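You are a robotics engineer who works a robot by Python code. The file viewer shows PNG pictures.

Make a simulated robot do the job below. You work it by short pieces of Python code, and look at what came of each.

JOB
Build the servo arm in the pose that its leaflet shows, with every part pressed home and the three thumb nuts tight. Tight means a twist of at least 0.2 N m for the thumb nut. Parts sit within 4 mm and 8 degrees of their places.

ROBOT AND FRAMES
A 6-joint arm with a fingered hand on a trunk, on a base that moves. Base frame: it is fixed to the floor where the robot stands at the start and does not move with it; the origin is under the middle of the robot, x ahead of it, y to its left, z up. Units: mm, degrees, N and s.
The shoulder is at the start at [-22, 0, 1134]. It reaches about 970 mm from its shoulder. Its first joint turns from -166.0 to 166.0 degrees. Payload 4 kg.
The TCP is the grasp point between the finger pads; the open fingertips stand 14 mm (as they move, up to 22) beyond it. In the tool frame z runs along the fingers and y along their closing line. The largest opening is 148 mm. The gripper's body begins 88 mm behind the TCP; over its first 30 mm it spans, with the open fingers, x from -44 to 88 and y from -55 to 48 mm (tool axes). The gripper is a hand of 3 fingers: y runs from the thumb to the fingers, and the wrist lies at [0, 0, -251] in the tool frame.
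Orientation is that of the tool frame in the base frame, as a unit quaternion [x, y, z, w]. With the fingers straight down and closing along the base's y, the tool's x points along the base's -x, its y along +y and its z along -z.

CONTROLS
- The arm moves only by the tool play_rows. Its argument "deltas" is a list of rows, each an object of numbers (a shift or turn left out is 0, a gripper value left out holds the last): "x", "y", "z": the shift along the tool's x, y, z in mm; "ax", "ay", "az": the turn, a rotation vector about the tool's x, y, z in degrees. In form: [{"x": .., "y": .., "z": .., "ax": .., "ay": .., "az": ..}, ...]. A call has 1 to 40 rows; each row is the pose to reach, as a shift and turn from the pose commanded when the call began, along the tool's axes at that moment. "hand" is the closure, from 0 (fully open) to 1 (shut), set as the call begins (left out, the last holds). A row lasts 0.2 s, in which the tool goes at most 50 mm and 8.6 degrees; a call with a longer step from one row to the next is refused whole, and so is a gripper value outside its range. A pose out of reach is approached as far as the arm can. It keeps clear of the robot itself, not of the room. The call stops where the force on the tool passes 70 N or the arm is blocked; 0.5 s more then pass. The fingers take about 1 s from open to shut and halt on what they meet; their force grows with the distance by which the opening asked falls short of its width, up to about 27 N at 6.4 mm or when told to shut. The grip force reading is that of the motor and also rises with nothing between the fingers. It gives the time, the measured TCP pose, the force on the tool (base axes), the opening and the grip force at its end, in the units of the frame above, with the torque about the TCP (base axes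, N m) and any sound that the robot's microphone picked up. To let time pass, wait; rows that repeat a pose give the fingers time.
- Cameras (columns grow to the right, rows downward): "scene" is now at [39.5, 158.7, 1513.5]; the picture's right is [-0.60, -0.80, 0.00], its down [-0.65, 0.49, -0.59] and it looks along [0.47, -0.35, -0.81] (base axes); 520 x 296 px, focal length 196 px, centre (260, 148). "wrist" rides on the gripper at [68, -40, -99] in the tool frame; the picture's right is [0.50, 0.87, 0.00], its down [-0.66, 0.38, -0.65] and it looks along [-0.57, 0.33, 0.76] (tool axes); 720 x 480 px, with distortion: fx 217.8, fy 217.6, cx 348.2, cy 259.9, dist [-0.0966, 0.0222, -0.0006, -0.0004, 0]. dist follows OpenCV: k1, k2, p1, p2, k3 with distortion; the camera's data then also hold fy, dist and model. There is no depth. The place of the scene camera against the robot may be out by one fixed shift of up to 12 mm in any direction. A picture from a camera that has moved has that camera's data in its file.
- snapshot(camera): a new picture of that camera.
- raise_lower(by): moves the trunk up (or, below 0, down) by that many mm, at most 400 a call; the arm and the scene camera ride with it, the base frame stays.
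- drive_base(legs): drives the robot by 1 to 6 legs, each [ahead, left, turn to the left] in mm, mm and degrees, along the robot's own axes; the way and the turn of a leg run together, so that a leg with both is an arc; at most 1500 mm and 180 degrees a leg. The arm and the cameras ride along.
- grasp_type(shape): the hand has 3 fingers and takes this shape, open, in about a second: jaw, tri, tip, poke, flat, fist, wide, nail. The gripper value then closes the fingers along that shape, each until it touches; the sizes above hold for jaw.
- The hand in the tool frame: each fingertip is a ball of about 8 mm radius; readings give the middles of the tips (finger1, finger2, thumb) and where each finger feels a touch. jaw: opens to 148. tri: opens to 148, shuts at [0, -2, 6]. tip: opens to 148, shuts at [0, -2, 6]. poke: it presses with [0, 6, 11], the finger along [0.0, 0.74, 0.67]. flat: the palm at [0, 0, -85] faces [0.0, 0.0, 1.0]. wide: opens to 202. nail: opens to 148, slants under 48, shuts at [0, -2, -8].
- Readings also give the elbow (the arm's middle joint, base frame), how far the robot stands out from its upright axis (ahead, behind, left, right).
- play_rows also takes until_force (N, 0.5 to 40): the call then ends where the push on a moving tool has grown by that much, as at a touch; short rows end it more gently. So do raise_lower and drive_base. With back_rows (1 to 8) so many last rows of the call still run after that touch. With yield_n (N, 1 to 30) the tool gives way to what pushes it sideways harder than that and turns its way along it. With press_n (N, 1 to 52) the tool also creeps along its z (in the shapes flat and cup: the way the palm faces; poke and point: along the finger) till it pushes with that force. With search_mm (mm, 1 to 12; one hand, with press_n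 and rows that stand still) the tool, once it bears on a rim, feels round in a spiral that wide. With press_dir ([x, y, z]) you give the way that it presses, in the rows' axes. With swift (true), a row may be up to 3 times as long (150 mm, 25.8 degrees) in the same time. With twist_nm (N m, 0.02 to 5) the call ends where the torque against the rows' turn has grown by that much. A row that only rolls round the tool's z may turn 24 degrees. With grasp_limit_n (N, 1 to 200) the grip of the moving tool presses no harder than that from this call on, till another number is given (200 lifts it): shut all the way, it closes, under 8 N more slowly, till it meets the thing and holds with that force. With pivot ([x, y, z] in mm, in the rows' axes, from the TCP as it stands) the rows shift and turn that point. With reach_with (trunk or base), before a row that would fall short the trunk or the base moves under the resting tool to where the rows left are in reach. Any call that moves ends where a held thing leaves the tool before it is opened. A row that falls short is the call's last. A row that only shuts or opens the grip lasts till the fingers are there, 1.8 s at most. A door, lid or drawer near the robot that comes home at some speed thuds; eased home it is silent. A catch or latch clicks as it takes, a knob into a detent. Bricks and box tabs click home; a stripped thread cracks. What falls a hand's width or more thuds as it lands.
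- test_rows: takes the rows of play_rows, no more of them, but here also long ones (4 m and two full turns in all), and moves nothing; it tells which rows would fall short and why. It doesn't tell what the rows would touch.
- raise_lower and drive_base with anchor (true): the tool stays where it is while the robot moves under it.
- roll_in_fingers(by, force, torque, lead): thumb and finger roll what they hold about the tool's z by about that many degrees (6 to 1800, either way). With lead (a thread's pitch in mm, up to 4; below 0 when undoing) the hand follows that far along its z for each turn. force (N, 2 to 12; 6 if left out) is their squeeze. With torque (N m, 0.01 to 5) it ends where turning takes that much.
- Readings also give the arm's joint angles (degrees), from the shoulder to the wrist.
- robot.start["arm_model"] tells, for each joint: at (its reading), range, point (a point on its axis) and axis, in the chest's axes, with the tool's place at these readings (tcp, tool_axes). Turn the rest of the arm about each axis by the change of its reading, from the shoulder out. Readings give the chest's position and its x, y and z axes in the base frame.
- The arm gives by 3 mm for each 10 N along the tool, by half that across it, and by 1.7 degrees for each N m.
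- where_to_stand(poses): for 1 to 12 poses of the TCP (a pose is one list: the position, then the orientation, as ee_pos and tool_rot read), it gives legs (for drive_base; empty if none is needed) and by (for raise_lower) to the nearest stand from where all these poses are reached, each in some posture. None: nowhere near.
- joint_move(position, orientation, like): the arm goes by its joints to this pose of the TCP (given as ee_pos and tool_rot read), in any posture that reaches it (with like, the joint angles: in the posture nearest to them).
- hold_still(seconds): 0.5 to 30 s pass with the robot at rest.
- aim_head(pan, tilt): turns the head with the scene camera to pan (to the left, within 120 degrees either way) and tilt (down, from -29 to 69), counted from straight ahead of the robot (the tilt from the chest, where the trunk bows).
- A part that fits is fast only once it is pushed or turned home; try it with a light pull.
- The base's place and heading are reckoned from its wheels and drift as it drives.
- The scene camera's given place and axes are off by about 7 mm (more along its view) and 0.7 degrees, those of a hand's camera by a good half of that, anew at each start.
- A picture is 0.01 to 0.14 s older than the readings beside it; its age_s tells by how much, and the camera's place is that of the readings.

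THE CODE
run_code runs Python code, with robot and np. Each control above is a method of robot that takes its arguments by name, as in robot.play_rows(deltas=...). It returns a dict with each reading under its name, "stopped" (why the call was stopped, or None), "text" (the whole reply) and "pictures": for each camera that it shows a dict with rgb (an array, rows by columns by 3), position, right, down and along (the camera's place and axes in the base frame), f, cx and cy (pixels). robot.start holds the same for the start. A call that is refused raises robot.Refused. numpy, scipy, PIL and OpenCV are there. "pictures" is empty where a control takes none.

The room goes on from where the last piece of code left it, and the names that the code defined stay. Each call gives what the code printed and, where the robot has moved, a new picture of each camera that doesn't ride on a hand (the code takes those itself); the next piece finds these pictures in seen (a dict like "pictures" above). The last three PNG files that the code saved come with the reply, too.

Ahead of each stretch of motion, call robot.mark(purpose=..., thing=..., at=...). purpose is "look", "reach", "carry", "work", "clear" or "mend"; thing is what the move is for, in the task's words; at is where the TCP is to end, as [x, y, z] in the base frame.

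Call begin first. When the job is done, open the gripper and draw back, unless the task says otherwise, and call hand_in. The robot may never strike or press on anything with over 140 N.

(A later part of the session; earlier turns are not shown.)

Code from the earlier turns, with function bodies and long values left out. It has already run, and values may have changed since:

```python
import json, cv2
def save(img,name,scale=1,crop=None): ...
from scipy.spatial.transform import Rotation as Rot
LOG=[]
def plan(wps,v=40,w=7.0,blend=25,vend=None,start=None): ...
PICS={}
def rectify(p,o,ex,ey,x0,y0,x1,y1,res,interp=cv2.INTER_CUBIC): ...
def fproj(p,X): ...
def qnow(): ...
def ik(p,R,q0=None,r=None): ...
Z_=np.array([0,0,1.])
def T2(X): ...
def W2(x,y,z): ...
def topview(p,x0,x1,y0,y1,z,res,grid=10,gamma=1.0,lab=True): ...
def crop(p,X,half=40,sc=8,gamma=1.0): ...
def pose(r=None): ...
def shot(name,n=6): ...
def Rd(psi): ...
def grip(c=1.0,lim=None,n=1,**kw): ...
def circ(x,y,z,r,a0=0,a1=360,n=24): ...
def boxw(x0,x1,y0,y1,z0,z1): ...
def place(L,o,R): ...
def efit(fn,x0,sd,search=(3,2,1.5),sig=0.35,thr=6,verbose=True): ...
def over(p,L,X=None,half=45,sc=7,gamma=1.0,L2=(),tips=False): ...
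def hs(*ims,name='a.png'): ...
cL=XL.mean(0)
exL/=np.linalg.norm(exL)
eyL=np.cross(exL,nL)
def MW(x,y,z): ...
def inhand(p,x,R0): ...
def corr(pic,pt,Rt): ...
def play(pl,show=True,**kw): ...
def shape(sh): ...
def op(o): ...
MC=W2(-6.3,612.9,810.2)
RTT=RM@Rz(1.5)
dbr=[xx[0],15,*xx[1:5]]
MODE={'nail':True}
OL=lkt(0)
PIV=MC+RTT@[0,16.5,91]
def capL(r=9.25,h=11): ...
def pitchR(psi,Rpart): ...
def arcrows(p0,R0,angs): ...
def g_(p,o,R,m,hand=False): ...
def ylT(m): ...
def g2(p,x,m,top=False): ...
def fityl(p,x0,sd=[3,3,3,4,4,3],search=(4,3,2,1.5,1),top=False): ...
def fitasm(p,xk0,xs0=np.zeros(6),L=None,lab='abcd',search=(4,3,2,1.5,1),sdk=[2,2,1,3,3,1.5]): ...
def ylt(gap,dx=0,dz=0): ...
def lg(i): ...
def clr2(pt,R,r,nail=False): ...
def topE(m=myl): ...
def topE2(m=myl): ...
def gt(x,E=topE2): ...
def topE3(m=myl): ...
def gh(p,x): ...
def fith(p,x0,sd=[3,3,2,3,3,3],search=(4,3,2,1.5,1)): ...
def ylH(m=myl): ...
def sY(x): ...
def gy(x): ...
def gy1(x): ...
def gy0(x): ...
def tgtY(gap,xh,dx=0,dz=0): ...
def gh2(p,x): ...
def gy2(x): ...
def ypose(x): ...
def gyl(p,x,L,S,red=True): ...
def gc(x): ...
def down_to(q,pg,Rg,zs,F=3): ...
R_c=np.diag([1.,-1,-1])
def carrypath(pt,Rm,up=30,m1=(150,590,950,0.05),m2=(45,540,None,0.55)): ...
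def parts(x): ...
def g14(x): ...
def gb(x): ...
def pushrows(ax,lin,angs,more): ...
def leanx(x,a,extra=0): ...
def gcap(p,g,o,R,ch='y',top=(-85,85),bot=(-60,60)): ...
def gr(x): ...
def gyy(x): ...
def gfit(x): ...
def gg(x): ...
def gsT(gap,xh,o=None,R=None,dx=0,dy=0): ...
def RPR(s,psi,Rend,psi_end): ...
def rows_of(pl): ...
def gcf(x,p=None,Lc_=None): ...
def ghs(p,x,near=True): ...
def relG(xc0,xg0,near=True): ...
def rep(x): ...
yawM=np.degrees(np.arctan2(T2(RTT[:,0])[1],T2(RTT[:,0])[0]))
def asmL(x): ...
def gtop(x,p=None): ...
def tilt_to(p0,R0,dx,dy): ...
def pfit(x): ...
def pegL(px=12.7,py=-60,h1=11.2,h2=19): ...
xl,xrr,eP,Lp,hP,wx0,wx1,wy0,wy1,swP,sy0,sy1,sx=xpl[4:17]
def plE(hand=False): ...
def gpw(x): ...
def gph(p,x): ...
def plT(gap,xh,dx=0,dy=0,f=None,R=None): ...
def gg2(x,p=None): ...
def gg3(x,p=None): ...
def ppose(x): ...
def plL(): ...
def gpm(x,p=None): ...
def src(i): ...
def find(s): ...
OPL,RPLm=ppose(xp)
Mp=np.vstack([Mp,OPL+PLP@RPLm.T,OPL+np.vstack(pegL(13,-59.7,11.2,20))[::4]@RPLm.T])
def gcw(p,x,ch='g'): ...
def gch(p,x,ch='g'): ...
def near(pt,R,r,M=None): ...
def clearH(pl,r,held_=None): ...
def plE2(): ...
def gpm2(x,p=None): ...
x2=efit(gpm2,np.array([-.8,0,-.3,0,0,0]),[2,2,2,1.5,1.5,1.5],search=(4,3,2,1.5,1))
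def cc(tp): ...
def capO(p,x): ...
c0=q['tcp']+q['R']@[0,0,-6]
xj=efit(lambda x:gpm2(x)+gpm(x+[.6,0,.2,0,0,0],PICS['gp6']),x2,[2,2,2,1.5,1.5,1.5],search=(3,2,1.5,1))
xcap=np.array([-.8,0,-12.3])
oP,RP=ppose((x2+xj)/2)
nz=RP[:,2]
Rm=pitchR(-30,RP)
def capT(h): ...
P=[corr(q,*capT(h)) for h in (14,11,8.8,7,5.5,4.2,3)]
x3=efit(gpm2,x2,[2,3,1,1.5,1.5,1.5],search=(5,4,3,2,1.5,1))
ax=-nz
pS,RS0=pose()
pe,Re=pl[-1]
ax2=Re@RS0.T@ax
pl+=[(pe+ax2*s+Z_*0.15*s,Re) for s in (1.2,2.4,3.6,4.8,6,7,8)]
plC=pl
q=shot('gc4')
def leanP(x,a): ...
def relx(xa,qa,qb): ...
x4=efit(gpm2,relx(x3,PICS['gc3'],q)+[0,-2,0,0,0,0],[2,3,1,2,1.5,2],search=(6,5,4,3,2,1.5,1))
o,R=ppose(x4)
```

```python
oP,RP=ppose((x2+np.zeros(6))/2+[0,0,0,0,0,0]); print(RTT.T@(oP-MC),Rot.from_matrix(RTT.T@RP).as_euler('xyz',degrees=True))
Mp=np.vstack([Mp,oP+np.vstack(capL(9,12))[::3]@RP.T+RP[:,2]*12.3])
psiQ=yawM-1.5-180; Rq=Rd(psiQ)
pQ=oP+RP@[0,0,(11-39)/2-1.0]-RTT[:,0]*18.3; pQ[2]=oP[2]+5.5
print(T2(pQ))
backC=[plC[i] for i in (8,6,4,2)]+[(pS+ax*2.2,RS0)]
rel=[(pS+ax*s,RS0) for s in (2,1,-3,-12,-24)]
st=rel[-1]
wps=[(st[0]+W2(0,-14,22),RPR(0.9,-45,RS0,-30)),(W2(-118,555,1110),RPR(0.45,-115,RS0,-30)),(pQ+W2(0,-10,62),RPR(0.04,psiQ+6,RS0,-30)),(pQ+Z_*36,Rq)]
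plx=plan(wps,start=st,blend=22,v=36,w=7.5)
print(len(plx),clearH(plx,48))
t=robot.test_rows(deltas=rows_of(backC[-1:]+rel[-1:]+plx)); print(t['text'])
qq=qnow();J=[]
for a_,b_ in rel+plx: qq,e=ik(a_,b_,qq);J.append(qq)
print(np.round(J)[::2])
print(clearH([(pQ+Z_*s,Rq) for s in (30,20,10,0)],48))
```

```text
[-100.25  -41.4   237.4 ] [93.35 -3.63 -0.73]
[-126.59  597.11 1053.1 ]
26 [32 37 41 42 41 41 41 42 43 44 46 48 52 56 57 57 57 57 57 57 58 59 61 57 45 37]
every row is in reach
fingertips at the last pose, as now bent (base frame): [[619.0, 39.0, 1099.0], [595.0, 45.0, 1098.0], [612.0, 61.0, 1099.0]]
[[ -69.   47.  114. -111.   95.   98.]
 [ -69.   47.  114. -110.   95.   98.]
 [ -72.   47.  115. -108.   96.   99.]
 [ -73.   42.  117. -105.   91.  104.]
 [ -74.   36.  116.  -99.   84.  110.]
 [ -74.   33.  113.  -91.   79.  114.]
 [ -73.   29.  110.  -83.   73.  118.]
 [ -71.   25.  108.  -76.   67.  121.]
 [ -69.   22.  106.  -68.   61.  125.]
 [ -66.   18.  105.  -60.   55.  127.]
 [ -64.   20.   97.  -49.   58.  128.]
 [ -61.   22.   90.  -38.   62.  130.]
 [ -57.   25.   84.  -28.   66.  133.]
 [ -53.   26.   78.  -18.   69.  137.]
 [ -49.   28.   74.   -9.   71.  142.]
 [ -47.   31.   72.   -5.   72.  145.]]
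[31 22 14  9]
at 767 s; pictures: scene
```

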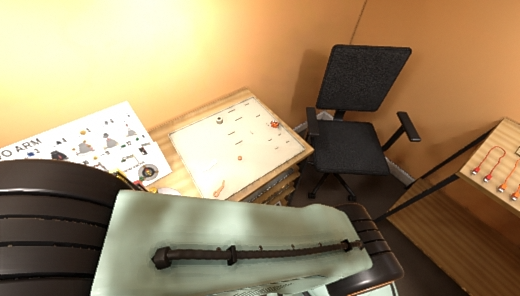

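```python
robot.mark(purpose='clear',thing='green cap',at=[float(v) for v in st[0]])
r=play([plC[i] for i in (8,6,4,3,2)])
rel=[(pS+ax*s,RS0) for s in (5,4.6,2,-4,-13,-24)]
r=play(rel,hand=op(30))
q=shot('gc5',3)
g5=efit(lambda x:gpm2(x),x2,[2,3,1,2,1.5,2],search=(5,4,3,2,1.5,1)); o,R=ppose(g5); print(RTT.T@(o-MC))
g=efit(lambda g:gcap(q,g,o,R,'g'),[2.5,0,0],[3,.3,.3],search=(4,3,2,1.5,1))
hs(over(q,sum([l for _,l in gpm2(g5)+gcap(q,g,o,R,'g')],[]),X=o+R@[0,-25,0],half=110,sc=4,gamma=.7),crop(q,o,30,14,.6)[0])
```

```text
t 768.1 bench [-111.2   583.65 1047.72] off [-1.26  0.32 -0.61] [0.22 0.04 0.05] F [ 0.44 -1.05 -1.3 ] T [-0.01 -0.02 -0.01] open 16.0 gf 9.2
    fingertips: [[11.9, 6.3, -10.3], [-13.1, 5.6, -8.4], [0.5, -14.7, -9.5]]
    touch: [[7.5, 3.6, -9.9], [-7.4, 2.6, -9.3], [-0.7, -10.4, -8.4]]
    joint angles: [-68.3, 46.1, 0.0, 113.8, -110.7, 93.6, 97.4]
t 769.6 bench [-112.46  553.96 1045.69] off [-0.75 -0.52  0.14] [ 0.25 -0.11  0.16] F [ 0.12  0.62 -0.3 ] T [ 0.   -0.01  0.01] open 29.0 gf 0.1
    fingertips: [[19.7, 11.2, -8.1], [-19.8, 10.7, -7.5], [-0.3, -23.1, -7.8]]
    joint angles: [-71.7, 47.0, 0.0, 115.1, -107.7, 96.4, 98.9]
fit [-0.24 -3.45 -0.66  1.7  -0.39  3.34] +- [0.09 0.3  0.06 0.4  0.13 0.65] n 70 / 78 rms px 0.26
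[-100.1   -43.77  237.02]
fit [ 2.16 -0.25 -0.2 ] +- [0.34 0.07 0.22] n 32 / 34 rms px 0.2
at 770 s; pictures: scene, a.png
```

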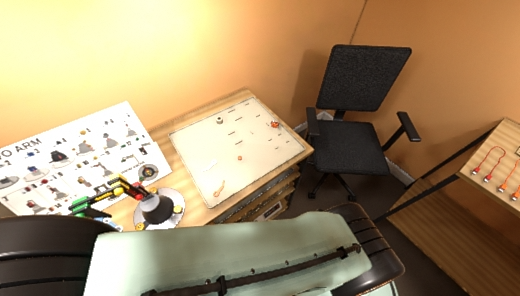

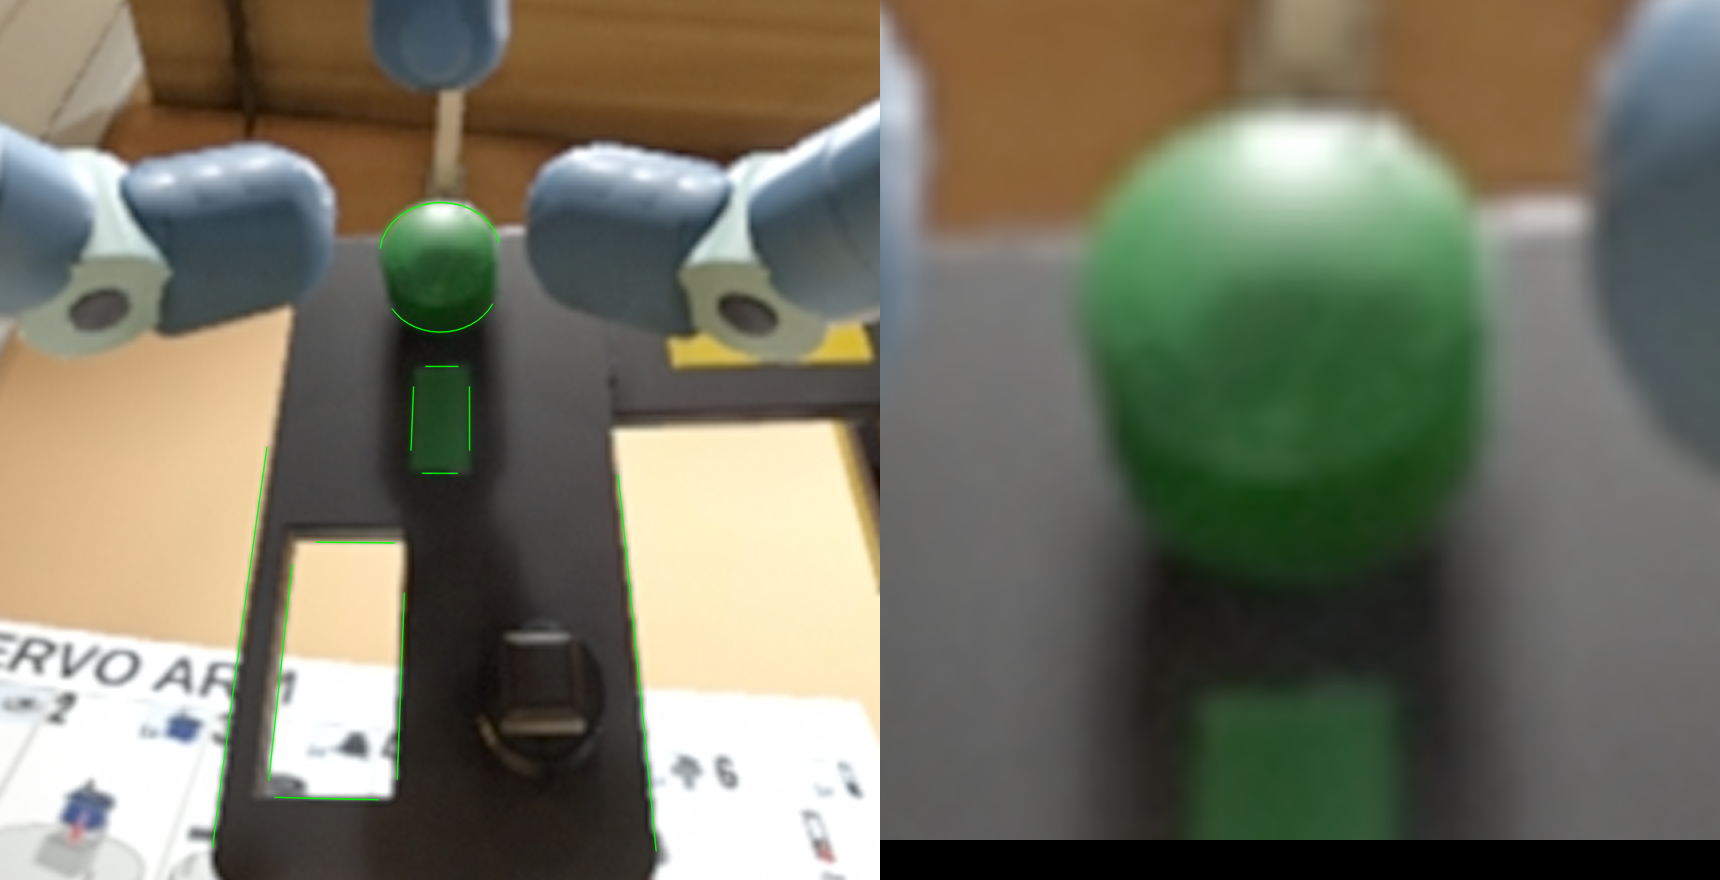

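```python
robot.mark(purpose='reach',thing='green cap',at=[float(v) for v in pQ])
plx=plan(wps,blend=22,v=36,w=7.5)
r=play(plx,hand=op(80))
q=shot('gc6')
def topL(o,R,gap=2.2): return place(boxw(xl,xrr,-Lp,eP,-6,0),o,R)+place(capL(8.9,9.7),o+R@[0,0,9.7+gap],R)+place(boxw(-8.2,21.8,-7.5,7.5,-39,-7.2)+boxw(-15,100,-12.5,12.5,-23.2,-17.2),o,R)
hs(over(q,topL(oP,RP),X=oP+RP@[0,0,-15],half=90,sc=5.5,gamma=.7),crop(q,oP+RP@[0,0,-15],90,5.5,.7)[0])
```

```text
t 775.3 bench [-126.99  597.1  1088.47] off [-0.4  -0.01 -0.63] [-0.12 -0.   -0.03] F [0.52 0.67 0.4 ] T [-0.01  0.02 -0.01] open 80.1 gf 0.1
    fingertips: [[41.9, 23.5, 6.6], [-40.9, 24.3, 6.8], [0.4, -48.2, 6.1]]
    joint angles: [-47.1, 31.7, 0.0, 71.5, -5.4, 72.1, 145.0]
at 775 s; pictures: scene, a.png
```

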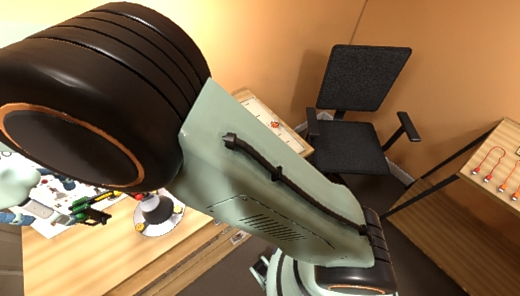

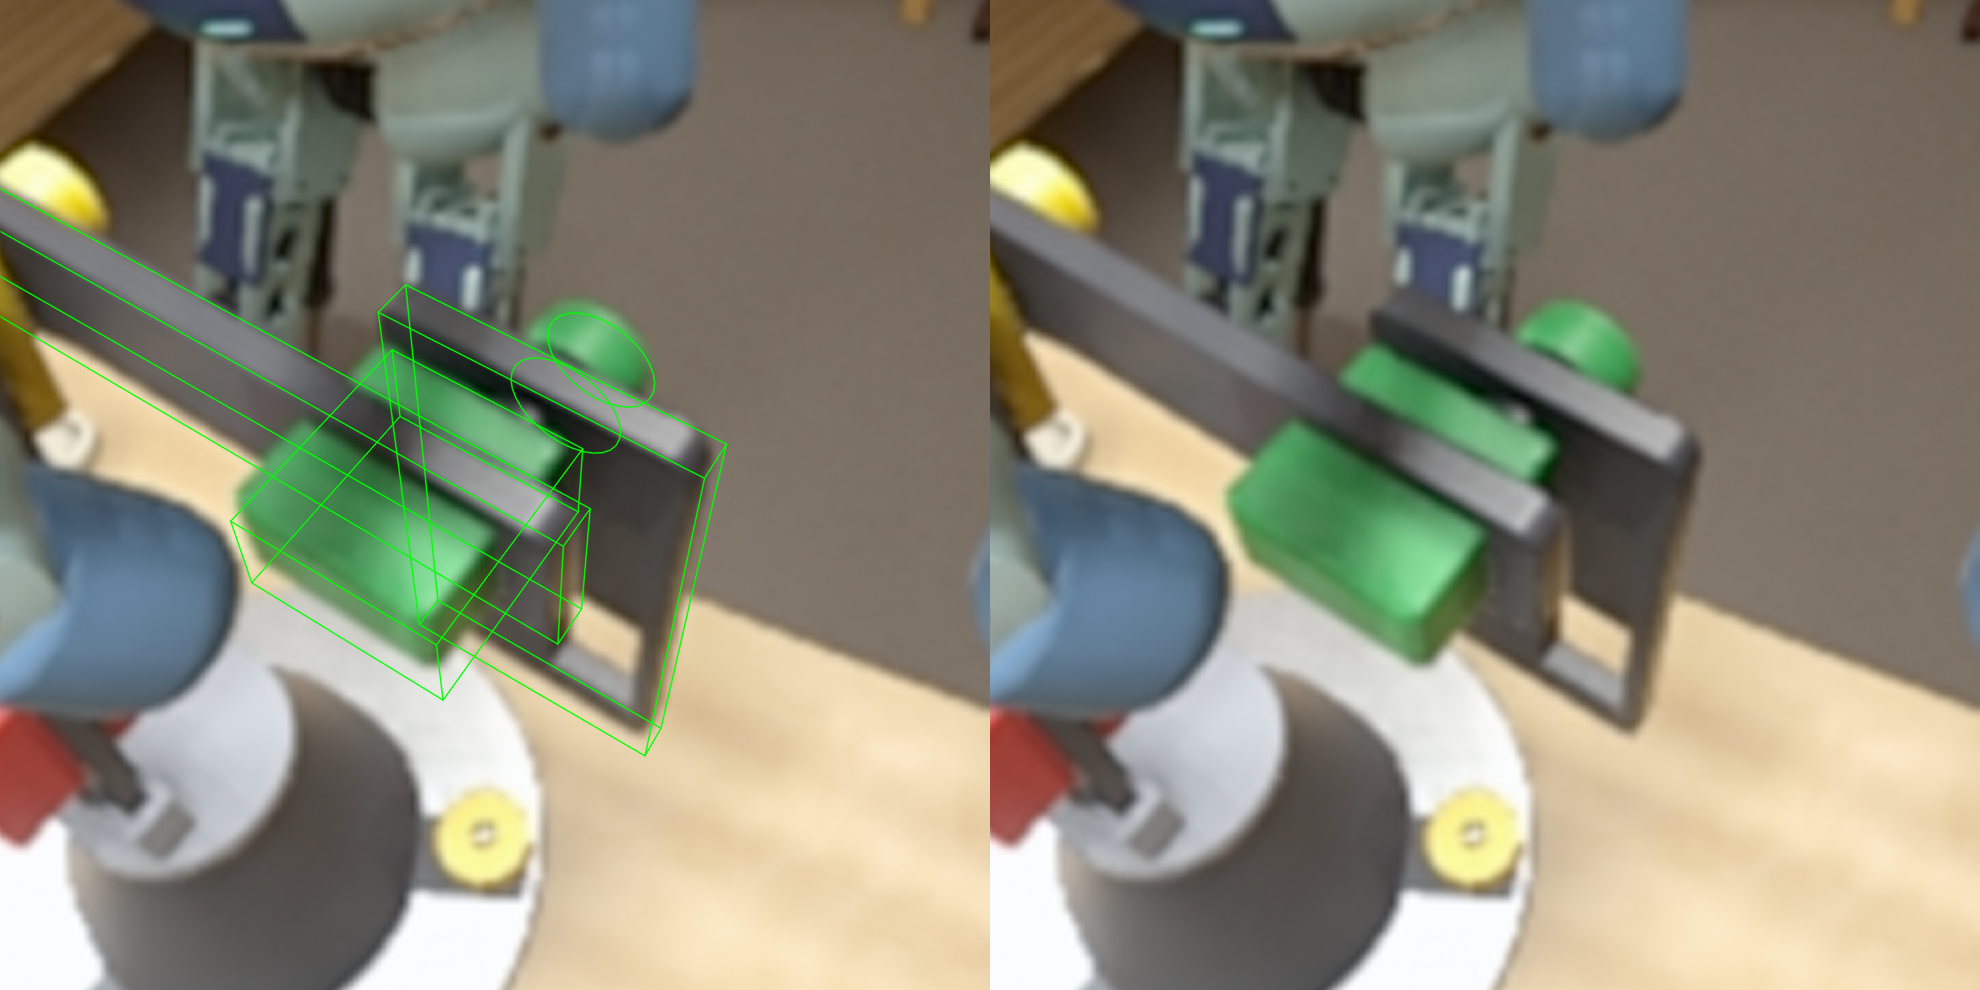

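```python
print([(r_['opening'],r_['fingertips'][2][2]) for r_ in LOG if r_.get('shape')=='nail' and 28<r_['opening']<70 and r_['grip_force']<.5])
pQ=oP+RP@[0,0,-11.8]-RTT[:,0]*18.3; pQ[2]=oP[2]+5.5
pc,Rc=corr(q,pQ,Rq); p0,R0=pose()
r=play([(p0+(pc-p0)*t,Rc) for t in (0.15,0.38,0.62,0.82,0.94,1.0)],until_force=3)
if not r['stopped']:
    robot.mark(purpose='work',thing='green cap',at=[float(v) for v in pQ])
    r=grip(op(46),lim=25,n=2)
q=shot('gc7')
hs(over(q,topL(oP,RP,0),X=oP+RP@[0,0,-15],half=90,sc=5.5,gamma=.7),crop(q,oP+RP@[0,0,-15],90,5.5,.7)[0])
```

```text
[(61.3, 5.0), (47.0, -7.8), (46.2, -8.6), (38.1, -8.1), (45.0, -2.6), (40.6, -8.4), (47.6, -8.8), (68.0, 3.1), (68.0, 3.1), (68.0, 3.1), (68.0, 3.1), (40.9, -7.6), (41.2, -9.5), (47.7, -7.9), (40.7, -9.0), (29.0, -7.8)]
t 777.2 bench [-127.79  594.61 1052.87] off [-0.58  0.19 -0.87] [-0.18 -0.13  0.11] F [ 0.57  0.28 -0.7 ] T [ 0.01 -0.02 -0.02] open 80.1 gf 0.1
    fingertips: [[41.9, 23.5, 6.6], [-40.9, 24.3, 6.8], [0.4, -48.2, 6.1]]
    joint angles: [-47.1, 33.0, 0.0, 75.3, -5.7, 67.0, 145.4]
t 779.7 bench [-127.92  594.64 1052.34] off [-0.71  0.22 -1.4 ] [-0.17 -0.04  0.09] F [-0.3   0.77 -1.5 ] T [ 0.02 -0.01  0.01] open 49.1 gf 0.2
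    mean force: [0.5, -1.18, -1.5]
    fingertips: [[29.8, 19.2, -8.8], [-30.7, 19.0, -8.3], [-0.8, -31.1, -7.6]]
    touch: [[23.9, 20.9, -0.7], [-24.3, 20.7, -1.2], -]
    joint angles: [-47.1, 33.0, 0.0, 75.4, -5.6, 66.9, 145.4]
    heard: snap
at 780 s; pictures: scene, a.png
```

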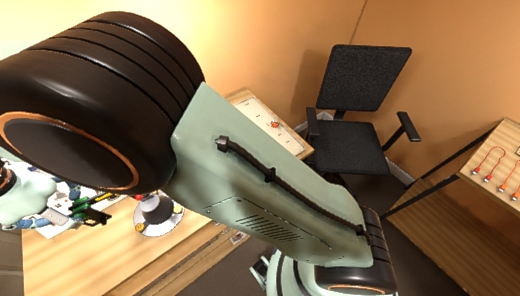

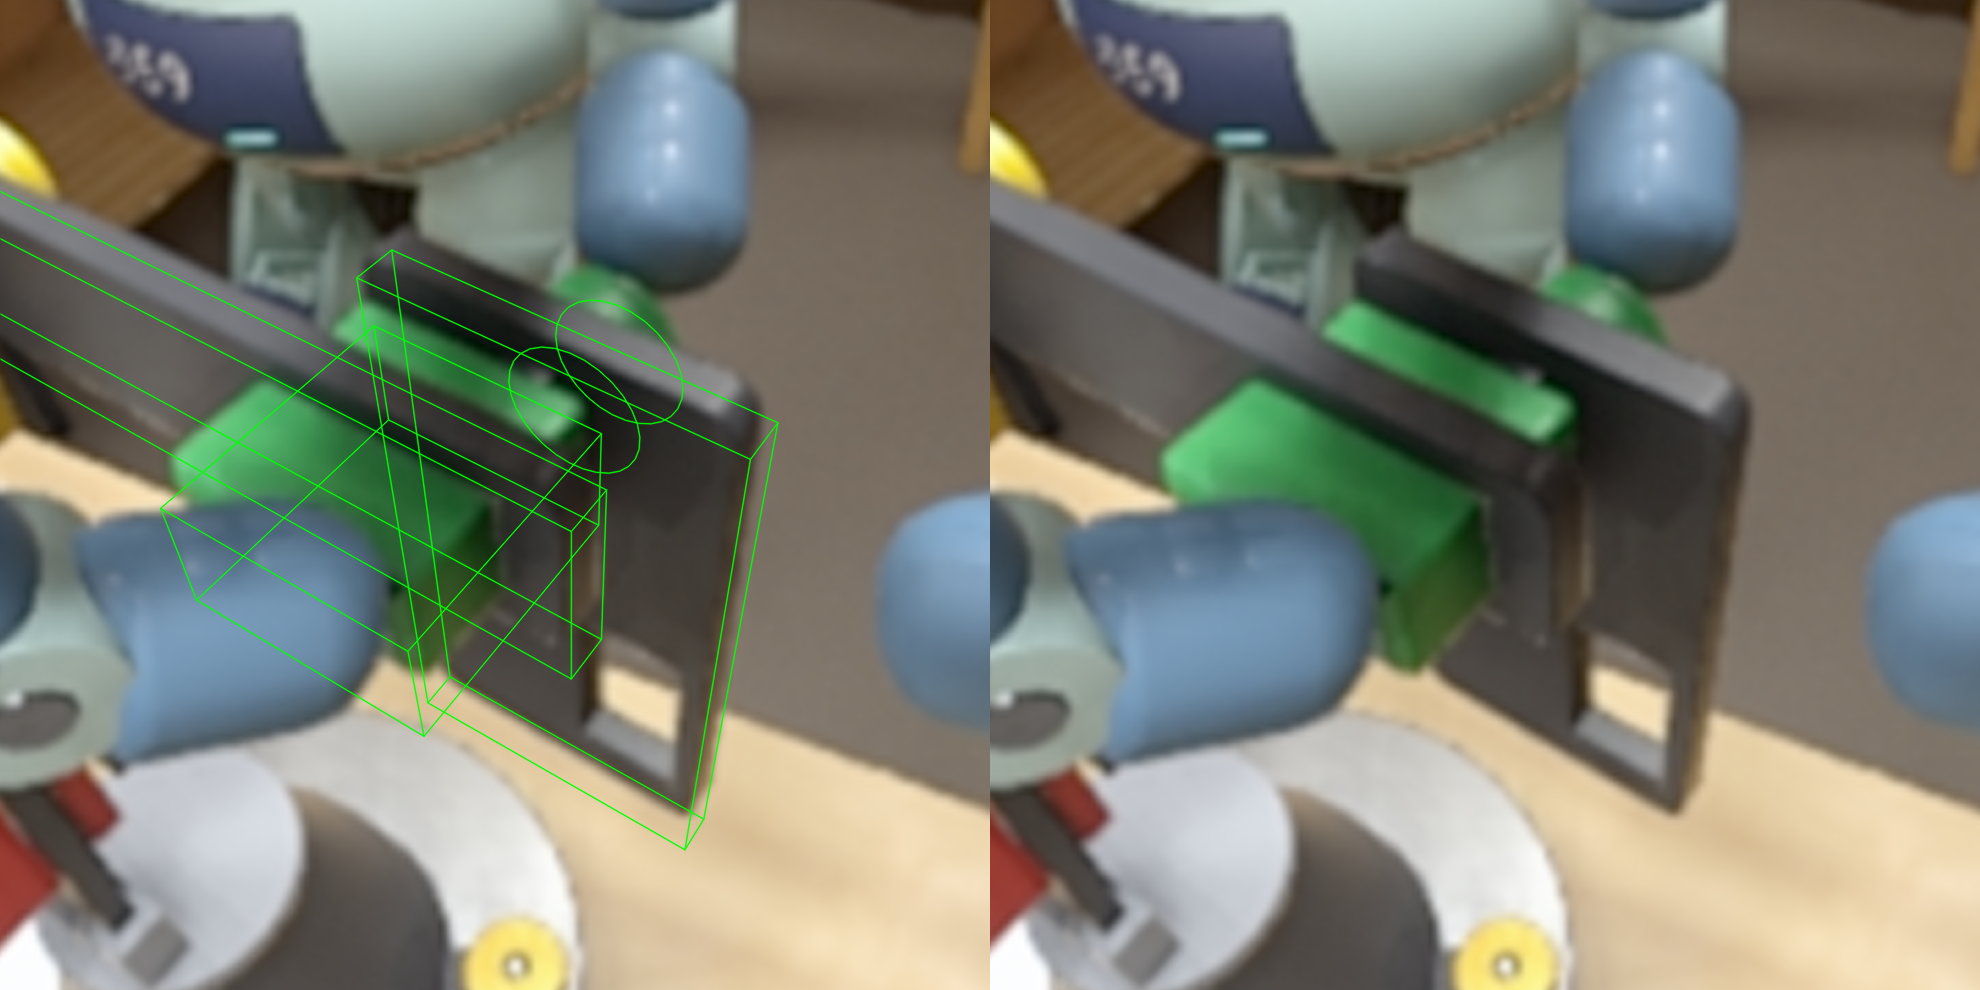

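```python
robot.mark(purpose='clear',thing='green cap',at=[float(v) for v in pQ+Z_*50])
shape('tip'); MODE['nail']=False
q=shot('gc8')
hs(over(q,topL(oP,RP,0),X=oP+RP@[0,0,-15],half=90,sc=5.5,gamma=.7),crop(q,MW(0,16,100),40,12,.7)[0])
Xo=W2(575,685,820); ks=[]
for k in PICS:
    p=PICS[k]
    try:
        uv=fproj(p,Xo)[0]; d=np.linalg.norm(p['position']-Xo)
        if 15<uv[0]<705 and 15<uv[1]<465 and d<420 and (Xo-p['position'])@np.array(p['along'])>0.3*d: print(k,int(d),uv.round(),T2(p['position']).round(),p.get('stand')); ks.append((d,k))
    except Exception as e: pass
ks.sort()
hs(*[topview(PICS[k],530,630,630,740,828,3.2,10) for d,k in ks[:6]],name='b.png')
```

```text
tip [[70.0, 41.0, 6.2], [-69.9, 40.9, 5.7], [0.2, -81.5, 7.4]] 145.3 None
tray1 314 [222. 167.] [ 421.  694. 1094.] 2
cone0 183 [187. 267.] [524. 544. 927.] 2
cone1 181 [188. 265.] [524. 547. 926.] 2
n2a 139 [421.  58.] [592. 717. 955.] 2
n2b 103 [448.  39.] [590. 717. 917.] 2
n1b 416 [ 31. 372.] [208. 858. 915.] 2
gs0 406 [457. 361.] [205. 603. 965.] 2
gs1 394 [463. 385.] [206. 604. 932.] 2
gs2 394 [463. 384.] [206. 604. 932.] 2
at 781 s; pictures: scene, a.png, b.png
```

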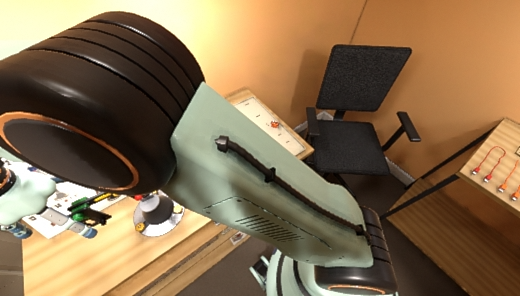

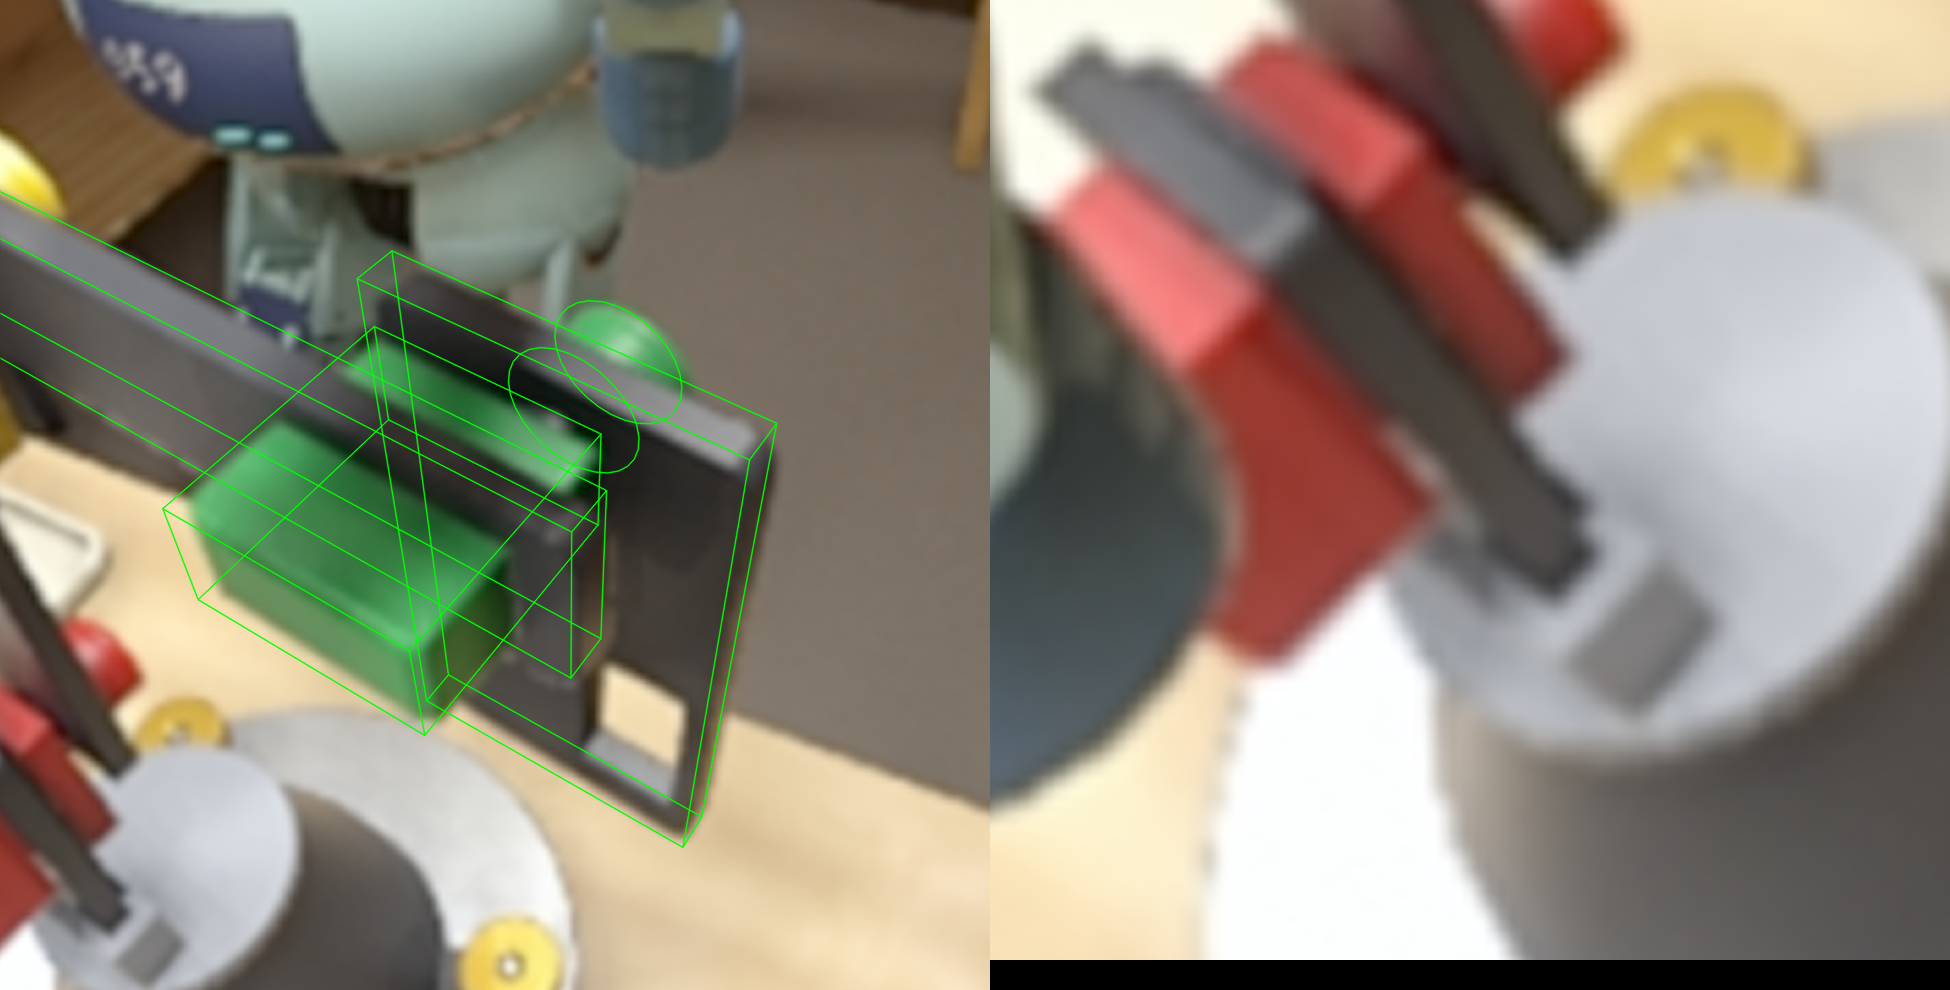

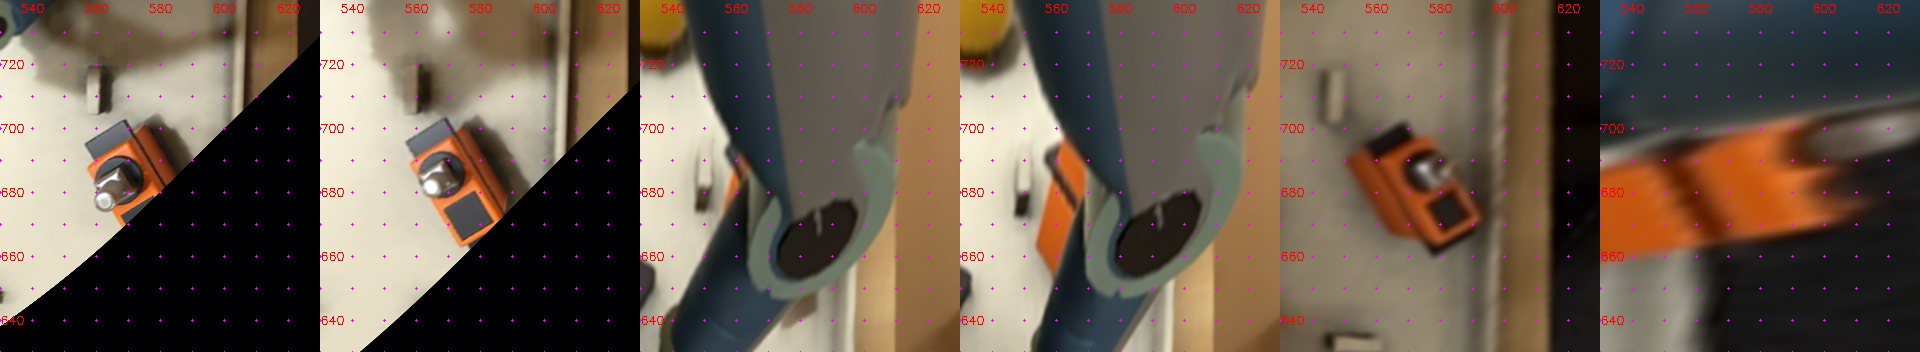

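```python
for i,r_ in enumerate(LOG):
    if 'heard' in r_['text']: print(i,r_['time_s'],T2(r_['ee_pos']).round(),T2(np.array(r_['wrist_force'])).round(1),[l for l in r_['text'].split('\n') if 'heard' in l])
print('PIV',RTT.T@(PIV-MC),'OL',RTT.T@(OL-MC))
for i in range(205,232):
    r_=LOG[i]
    if 'ee_pos' in r_: print(i,r_['time_s'],T2(r_['ee_pos']).round(1),'F',T2(np.array(r_['wrist_force'])).round(1),'T',T2(np.array(r_['torque'])).round(2),r_['opening'],[l for l in r_['text'].split('\n') if 'heard' in l],(r_['stopped'] or '')[:30])
a=rectify(PICS['L1'],cL,exL,eyL,55,-105,195,-12,7); b=rectify(PICS['L3'],cL,exL,eyL,-212,-18,-142,75,7)
hs(a,b,name='a.png')
Xb=MW(0,16,90)
hs(crop(PICS['gc6'],Xb,28,17,.8)[0],crop(PICS['gc8'],Xb,28,17,.8)[0],name='b.png')
hs(crop(PICS['br11'],Xb,70,6,.7)[0],crop(PICS['tt3'],Xb,70,6,.7)[0],name='c.png')
```

```text
15 35.0 [  5. 604. 846.] [-0.9 -0.6  1.2] ['heard: snap']
217 437.6 [ -4. 611. 898.] [-0.6 -2.6  5. ] ['heard: snap']
237 485.1 [-13. 619. 950.] [-0.1 -1.6  0.4] ['heard: snap']
255 524.1 [ -7. 619. 961.] [-2.  -3.3 -0.5] ['heard: snap']
267 549.7 [-10. 604. 962.] [ -0.8 -11.    2.1] ['heard: snap']
276 570.7 [ -19.  609. 1046.] [-0.2 -3.  -2.1] ['heard: snap']
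285 593.2 [  15.  547. 1059.] [1.  0.1 0. ] ['heard: thud']
300 634.1 [ -12.  608. 1055.] [ 0.7 -3.9 -1.5] ['heard: snap']
313 663.4 [ -19.  549. 1053.] [0.2 0.4 0.5] ['heard: snap']
327 697.9 [ -92.  592. 1027.] [-0.4 -3.2  1.4] ['heard: snap']
341 743.2 [-105.  597. 1042.] [-1.  -3.   0.4] ['heard: snap']
355 779.7 [-127.  596. 1052.] [-0.3  0.8 -1.5] ['heard: snap']
PIV [ 0.  16.5 91. ] OL [  0.59  -2.55 149.79]
205 406.2 [  2.6 683.2 833.5] F [ 0.2 -0.5 -0.2] T [-0.06  0.01  0.02] 32.8 [] 
206 408.7 [  1.8 683.3 832.7] F [-1.6  1.9 -0.6] T [0.04 0.08 0.22] 21.6 [] 
207 409.8 [  1.9 684.1 834.4] F [-3.3  3.7  0.9] T [-0.05  0.   -0.12] 33.6 [] 
208 413.8 [  1.7 681.3 834. ] F [-0.2 -0.6 -0.4] T [0.15 0.04 0.23] 24.8 [] stopped in row 10: the torque 
209 415.1 [  2.1 681.  839.5] F [-0.4 -3.  13.2] T [-0.05  0.25  0.11] 21.9 [] stopped in row 4: the torque g
210 417.1 [  2.3 684.1 834.6] F [-3.1  4.2  0.9] T [ 0.04  0.06 -0.18] 32.3 [] 
211 420.9 [  2.4 683.3 831.7] F [0.5 0.4 1.2] T [-0.02 -0.07  0.35] 18.5 [] stopped in row 10: the torque 
212 423.2 [  7.  683.8 912.3] F [-0.3 -0.7 -0.8] T [0.01 0.   0.  ] 33.4 [] 
213 427.2 [381.  861.1 880.3] F [ 0.1  0.5 -0.9] T [-0.01  0.04  0.03] 71.3 [] 
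214 428.3 [379.2 861.9 849.4] F [ 0.2 -0.8 -0.3] T [-0.02 -0.   -0.01] 71.3 [] 
215 429.6 [379.3 862.  849.7] F [ 0.7 -0.7 -0.2] T [-0.    0.03  0.01] 53.6 [] 
216 433.8 [ -5.9 609.9 938.3] F [ 0.3 -0.6  0. ] T [-0.    0.02  0.03] 53.7 [] 
217 437.6 [ -4.1 610.9 898.3] F [-0.6 -2.6  5. ] T [-0.32 -0.29 -0.07] 45.1 ['heard: snap'] stopped in row 17: the force o
218 439.7 [ 36.1 626.9 941.6] F [ 0.5  0.1 -0.7] T [ 0.   -0.02  0.02] 66.1 [] 
219 443.1 [464.8 876.8 847.6] F [ 0.2 -0.6  0.1] T [ 0.04 -0.    0.01] 42.8 [] 
220 444.9 [464.3 879.  822.3] F [-0.1 -0.3  2.4] T [ 0.05 -0.01 -0.03] 42.4 [] 
221 446.0 [464.3 879.1 821. ] F [-0.1 -0.1  0.1] T [0.   0.04 0.01] 32.7 [] 
222 447.4 [439.5 844.5 881.5] F [-0.6 -0.7 -0.5] T [ 0.   -0.02  0.  ] 32.1 [] 
223 451.2 [  39.5  616.8 1002.2] F [ 0.2  0.2 -0.4] T [ 0.   -0.01 -0.02] 32.7 [] 
224 453.2 [ -5.2 625.6 989.2] F [ 0.3  0.2 -0.8] T [ 0.01 -0.01 -0.01] 32.8 [] 
225 456.5 [ -5.5 627.3 962.2] F [0.7 0.5 3.3] T [ 0.07  0.05 -0.02] 33.5 [] 
226 457.9 [ -5.4 627.6 962.5] F [ 0.3 -0.1  3.2] T [ 0.01  0.02 -0.01] 33.5 [] stopped in row 4: the force on
227 459.6 [ -5.1 627.6 961.1] F [ 3.   0.7 16.5] T [ 0.1  -0.23  0.04] 32.1 [] 
228 461.1 [ -6.7 626.7 964.8] F [ 1.5 -1.   0.1] T [-0.02 -0.06 -0.04] 32.2 [] 
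229 462.0 [ -4.9 626.9 966.5] F [-1.   0.1  0.4] T [-0.03  0.08  0.03] 32.6 [] 
230 464.4 [ -2.9 627.7 961. ] F [ 6.4  0.3 30.9] T [ 0.13 -0.41 -0.01] 31.7 [] 
231 465.8 [ -1.7 597.6 967.1] F [-0.2  0.8 -0.6] T [-0.02 -0.    0.02] 47.1 []
at 781 s; pictures: a.png, b.png, c.png
```

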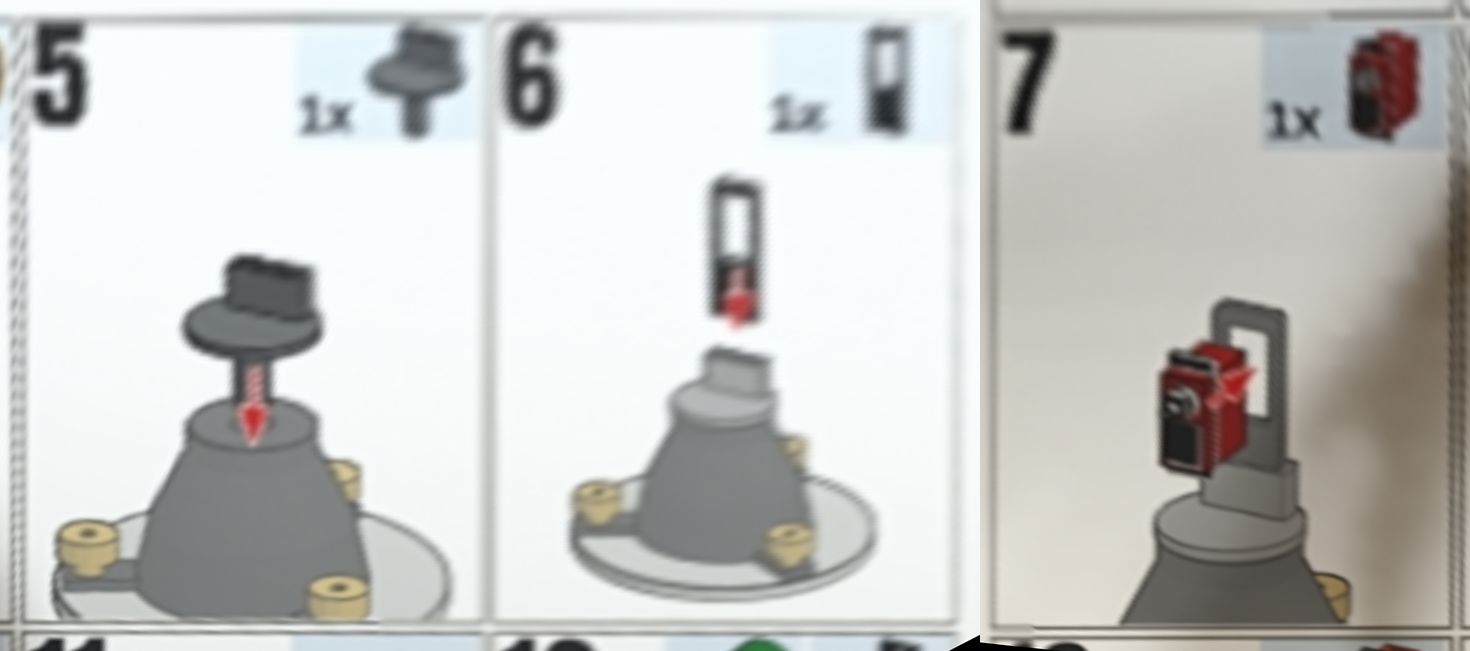

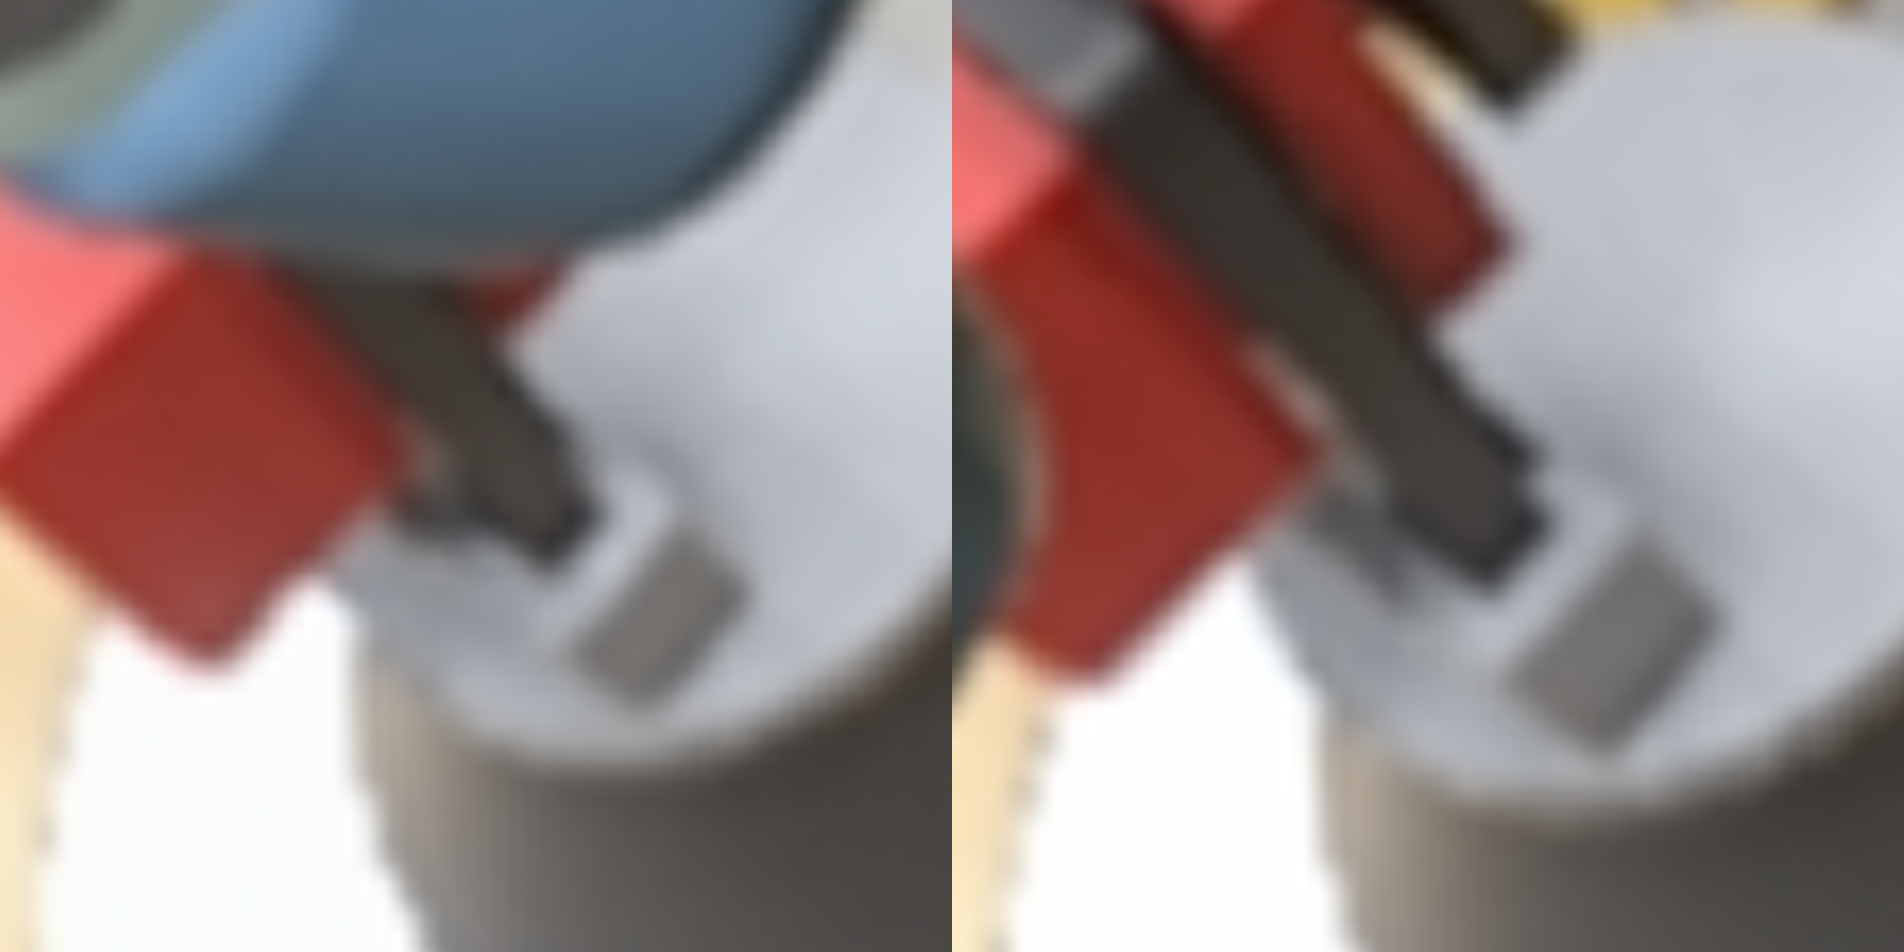

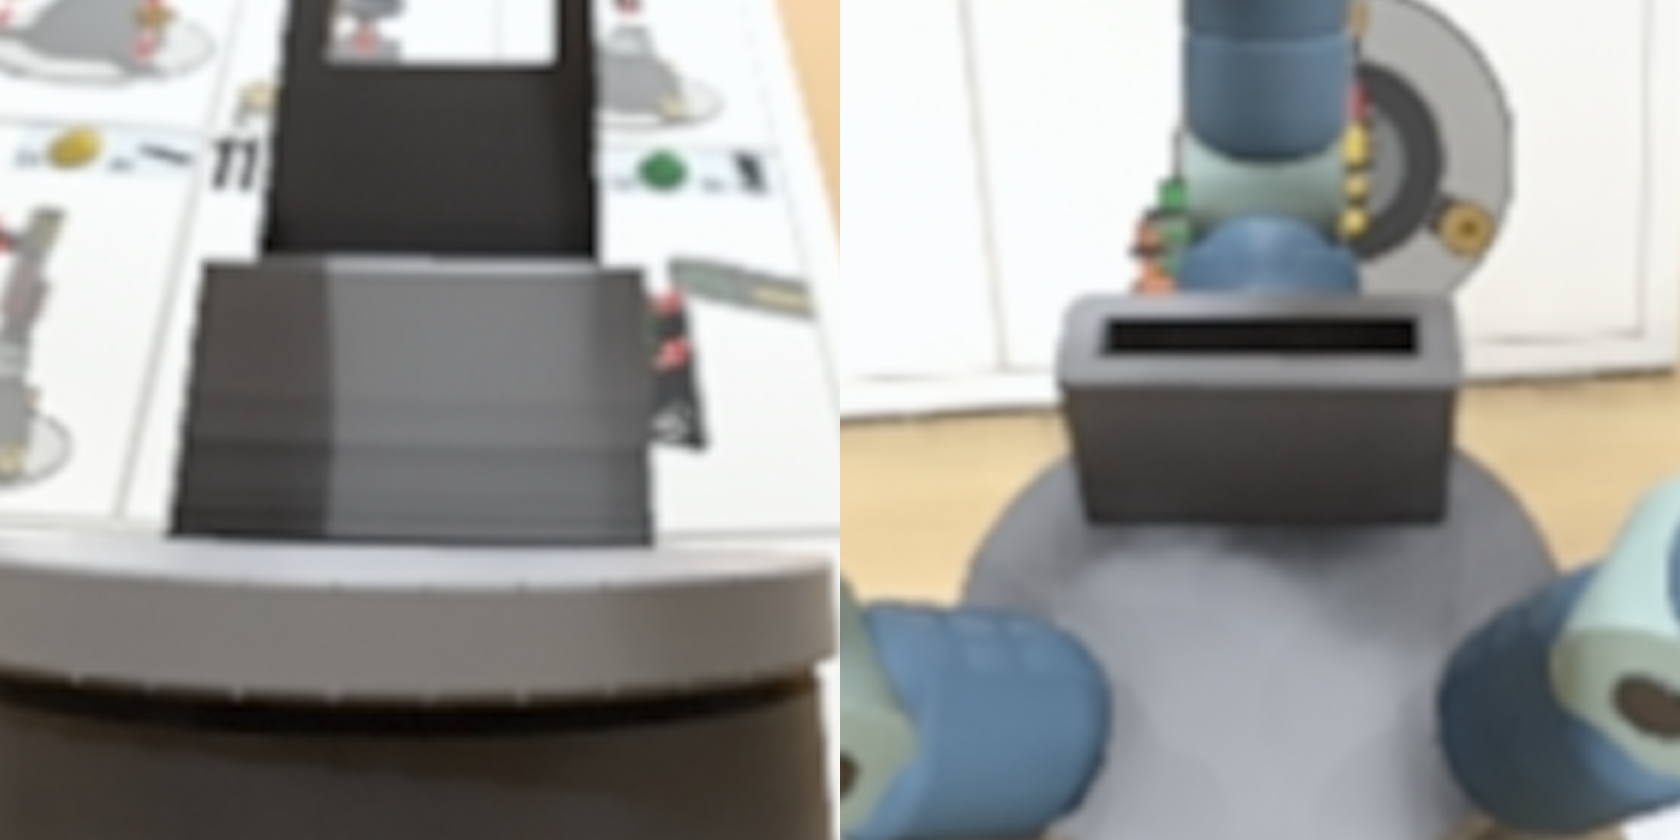

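```python
print(dbr)
A7=[rectify(PICS[k],cL,exL,eyL,-192,18,-152,68,20) for k in('L3','L4')]
im=np.ascontiguousarray(A7[0]).copy()
for x in range(0,800,100): cv2.line(im,(x,0),(x,8),(255,0,0),1); cv2.putText(im,str(x),(x+2,20),0,.4,(255,0,0))
for y in range(0,1000,100): cv2.line(im,(0,y),(8,y),(255,0,0),1); cv2.putText(im,str(y),(10,y+4),0,.4,(255,0,0))
hs(im,A7[1])
save(rectify(PICS['L4'],cL,exL,eyL,-75,72,75,165,12),'b.png')
save(rectify(PICS['L5'],cL,exL,eyL,-20,60,220,170,8),'c.png')
```

```text
[np.float64(85.63707518903989), 15, np.float64(7.497667158107862), np.float64(48.05926751308005), np.float64(10.748481409880768), np.float64(4.91361969622682)]
at 781 s; pictures: a.png, b.png, c.png
```

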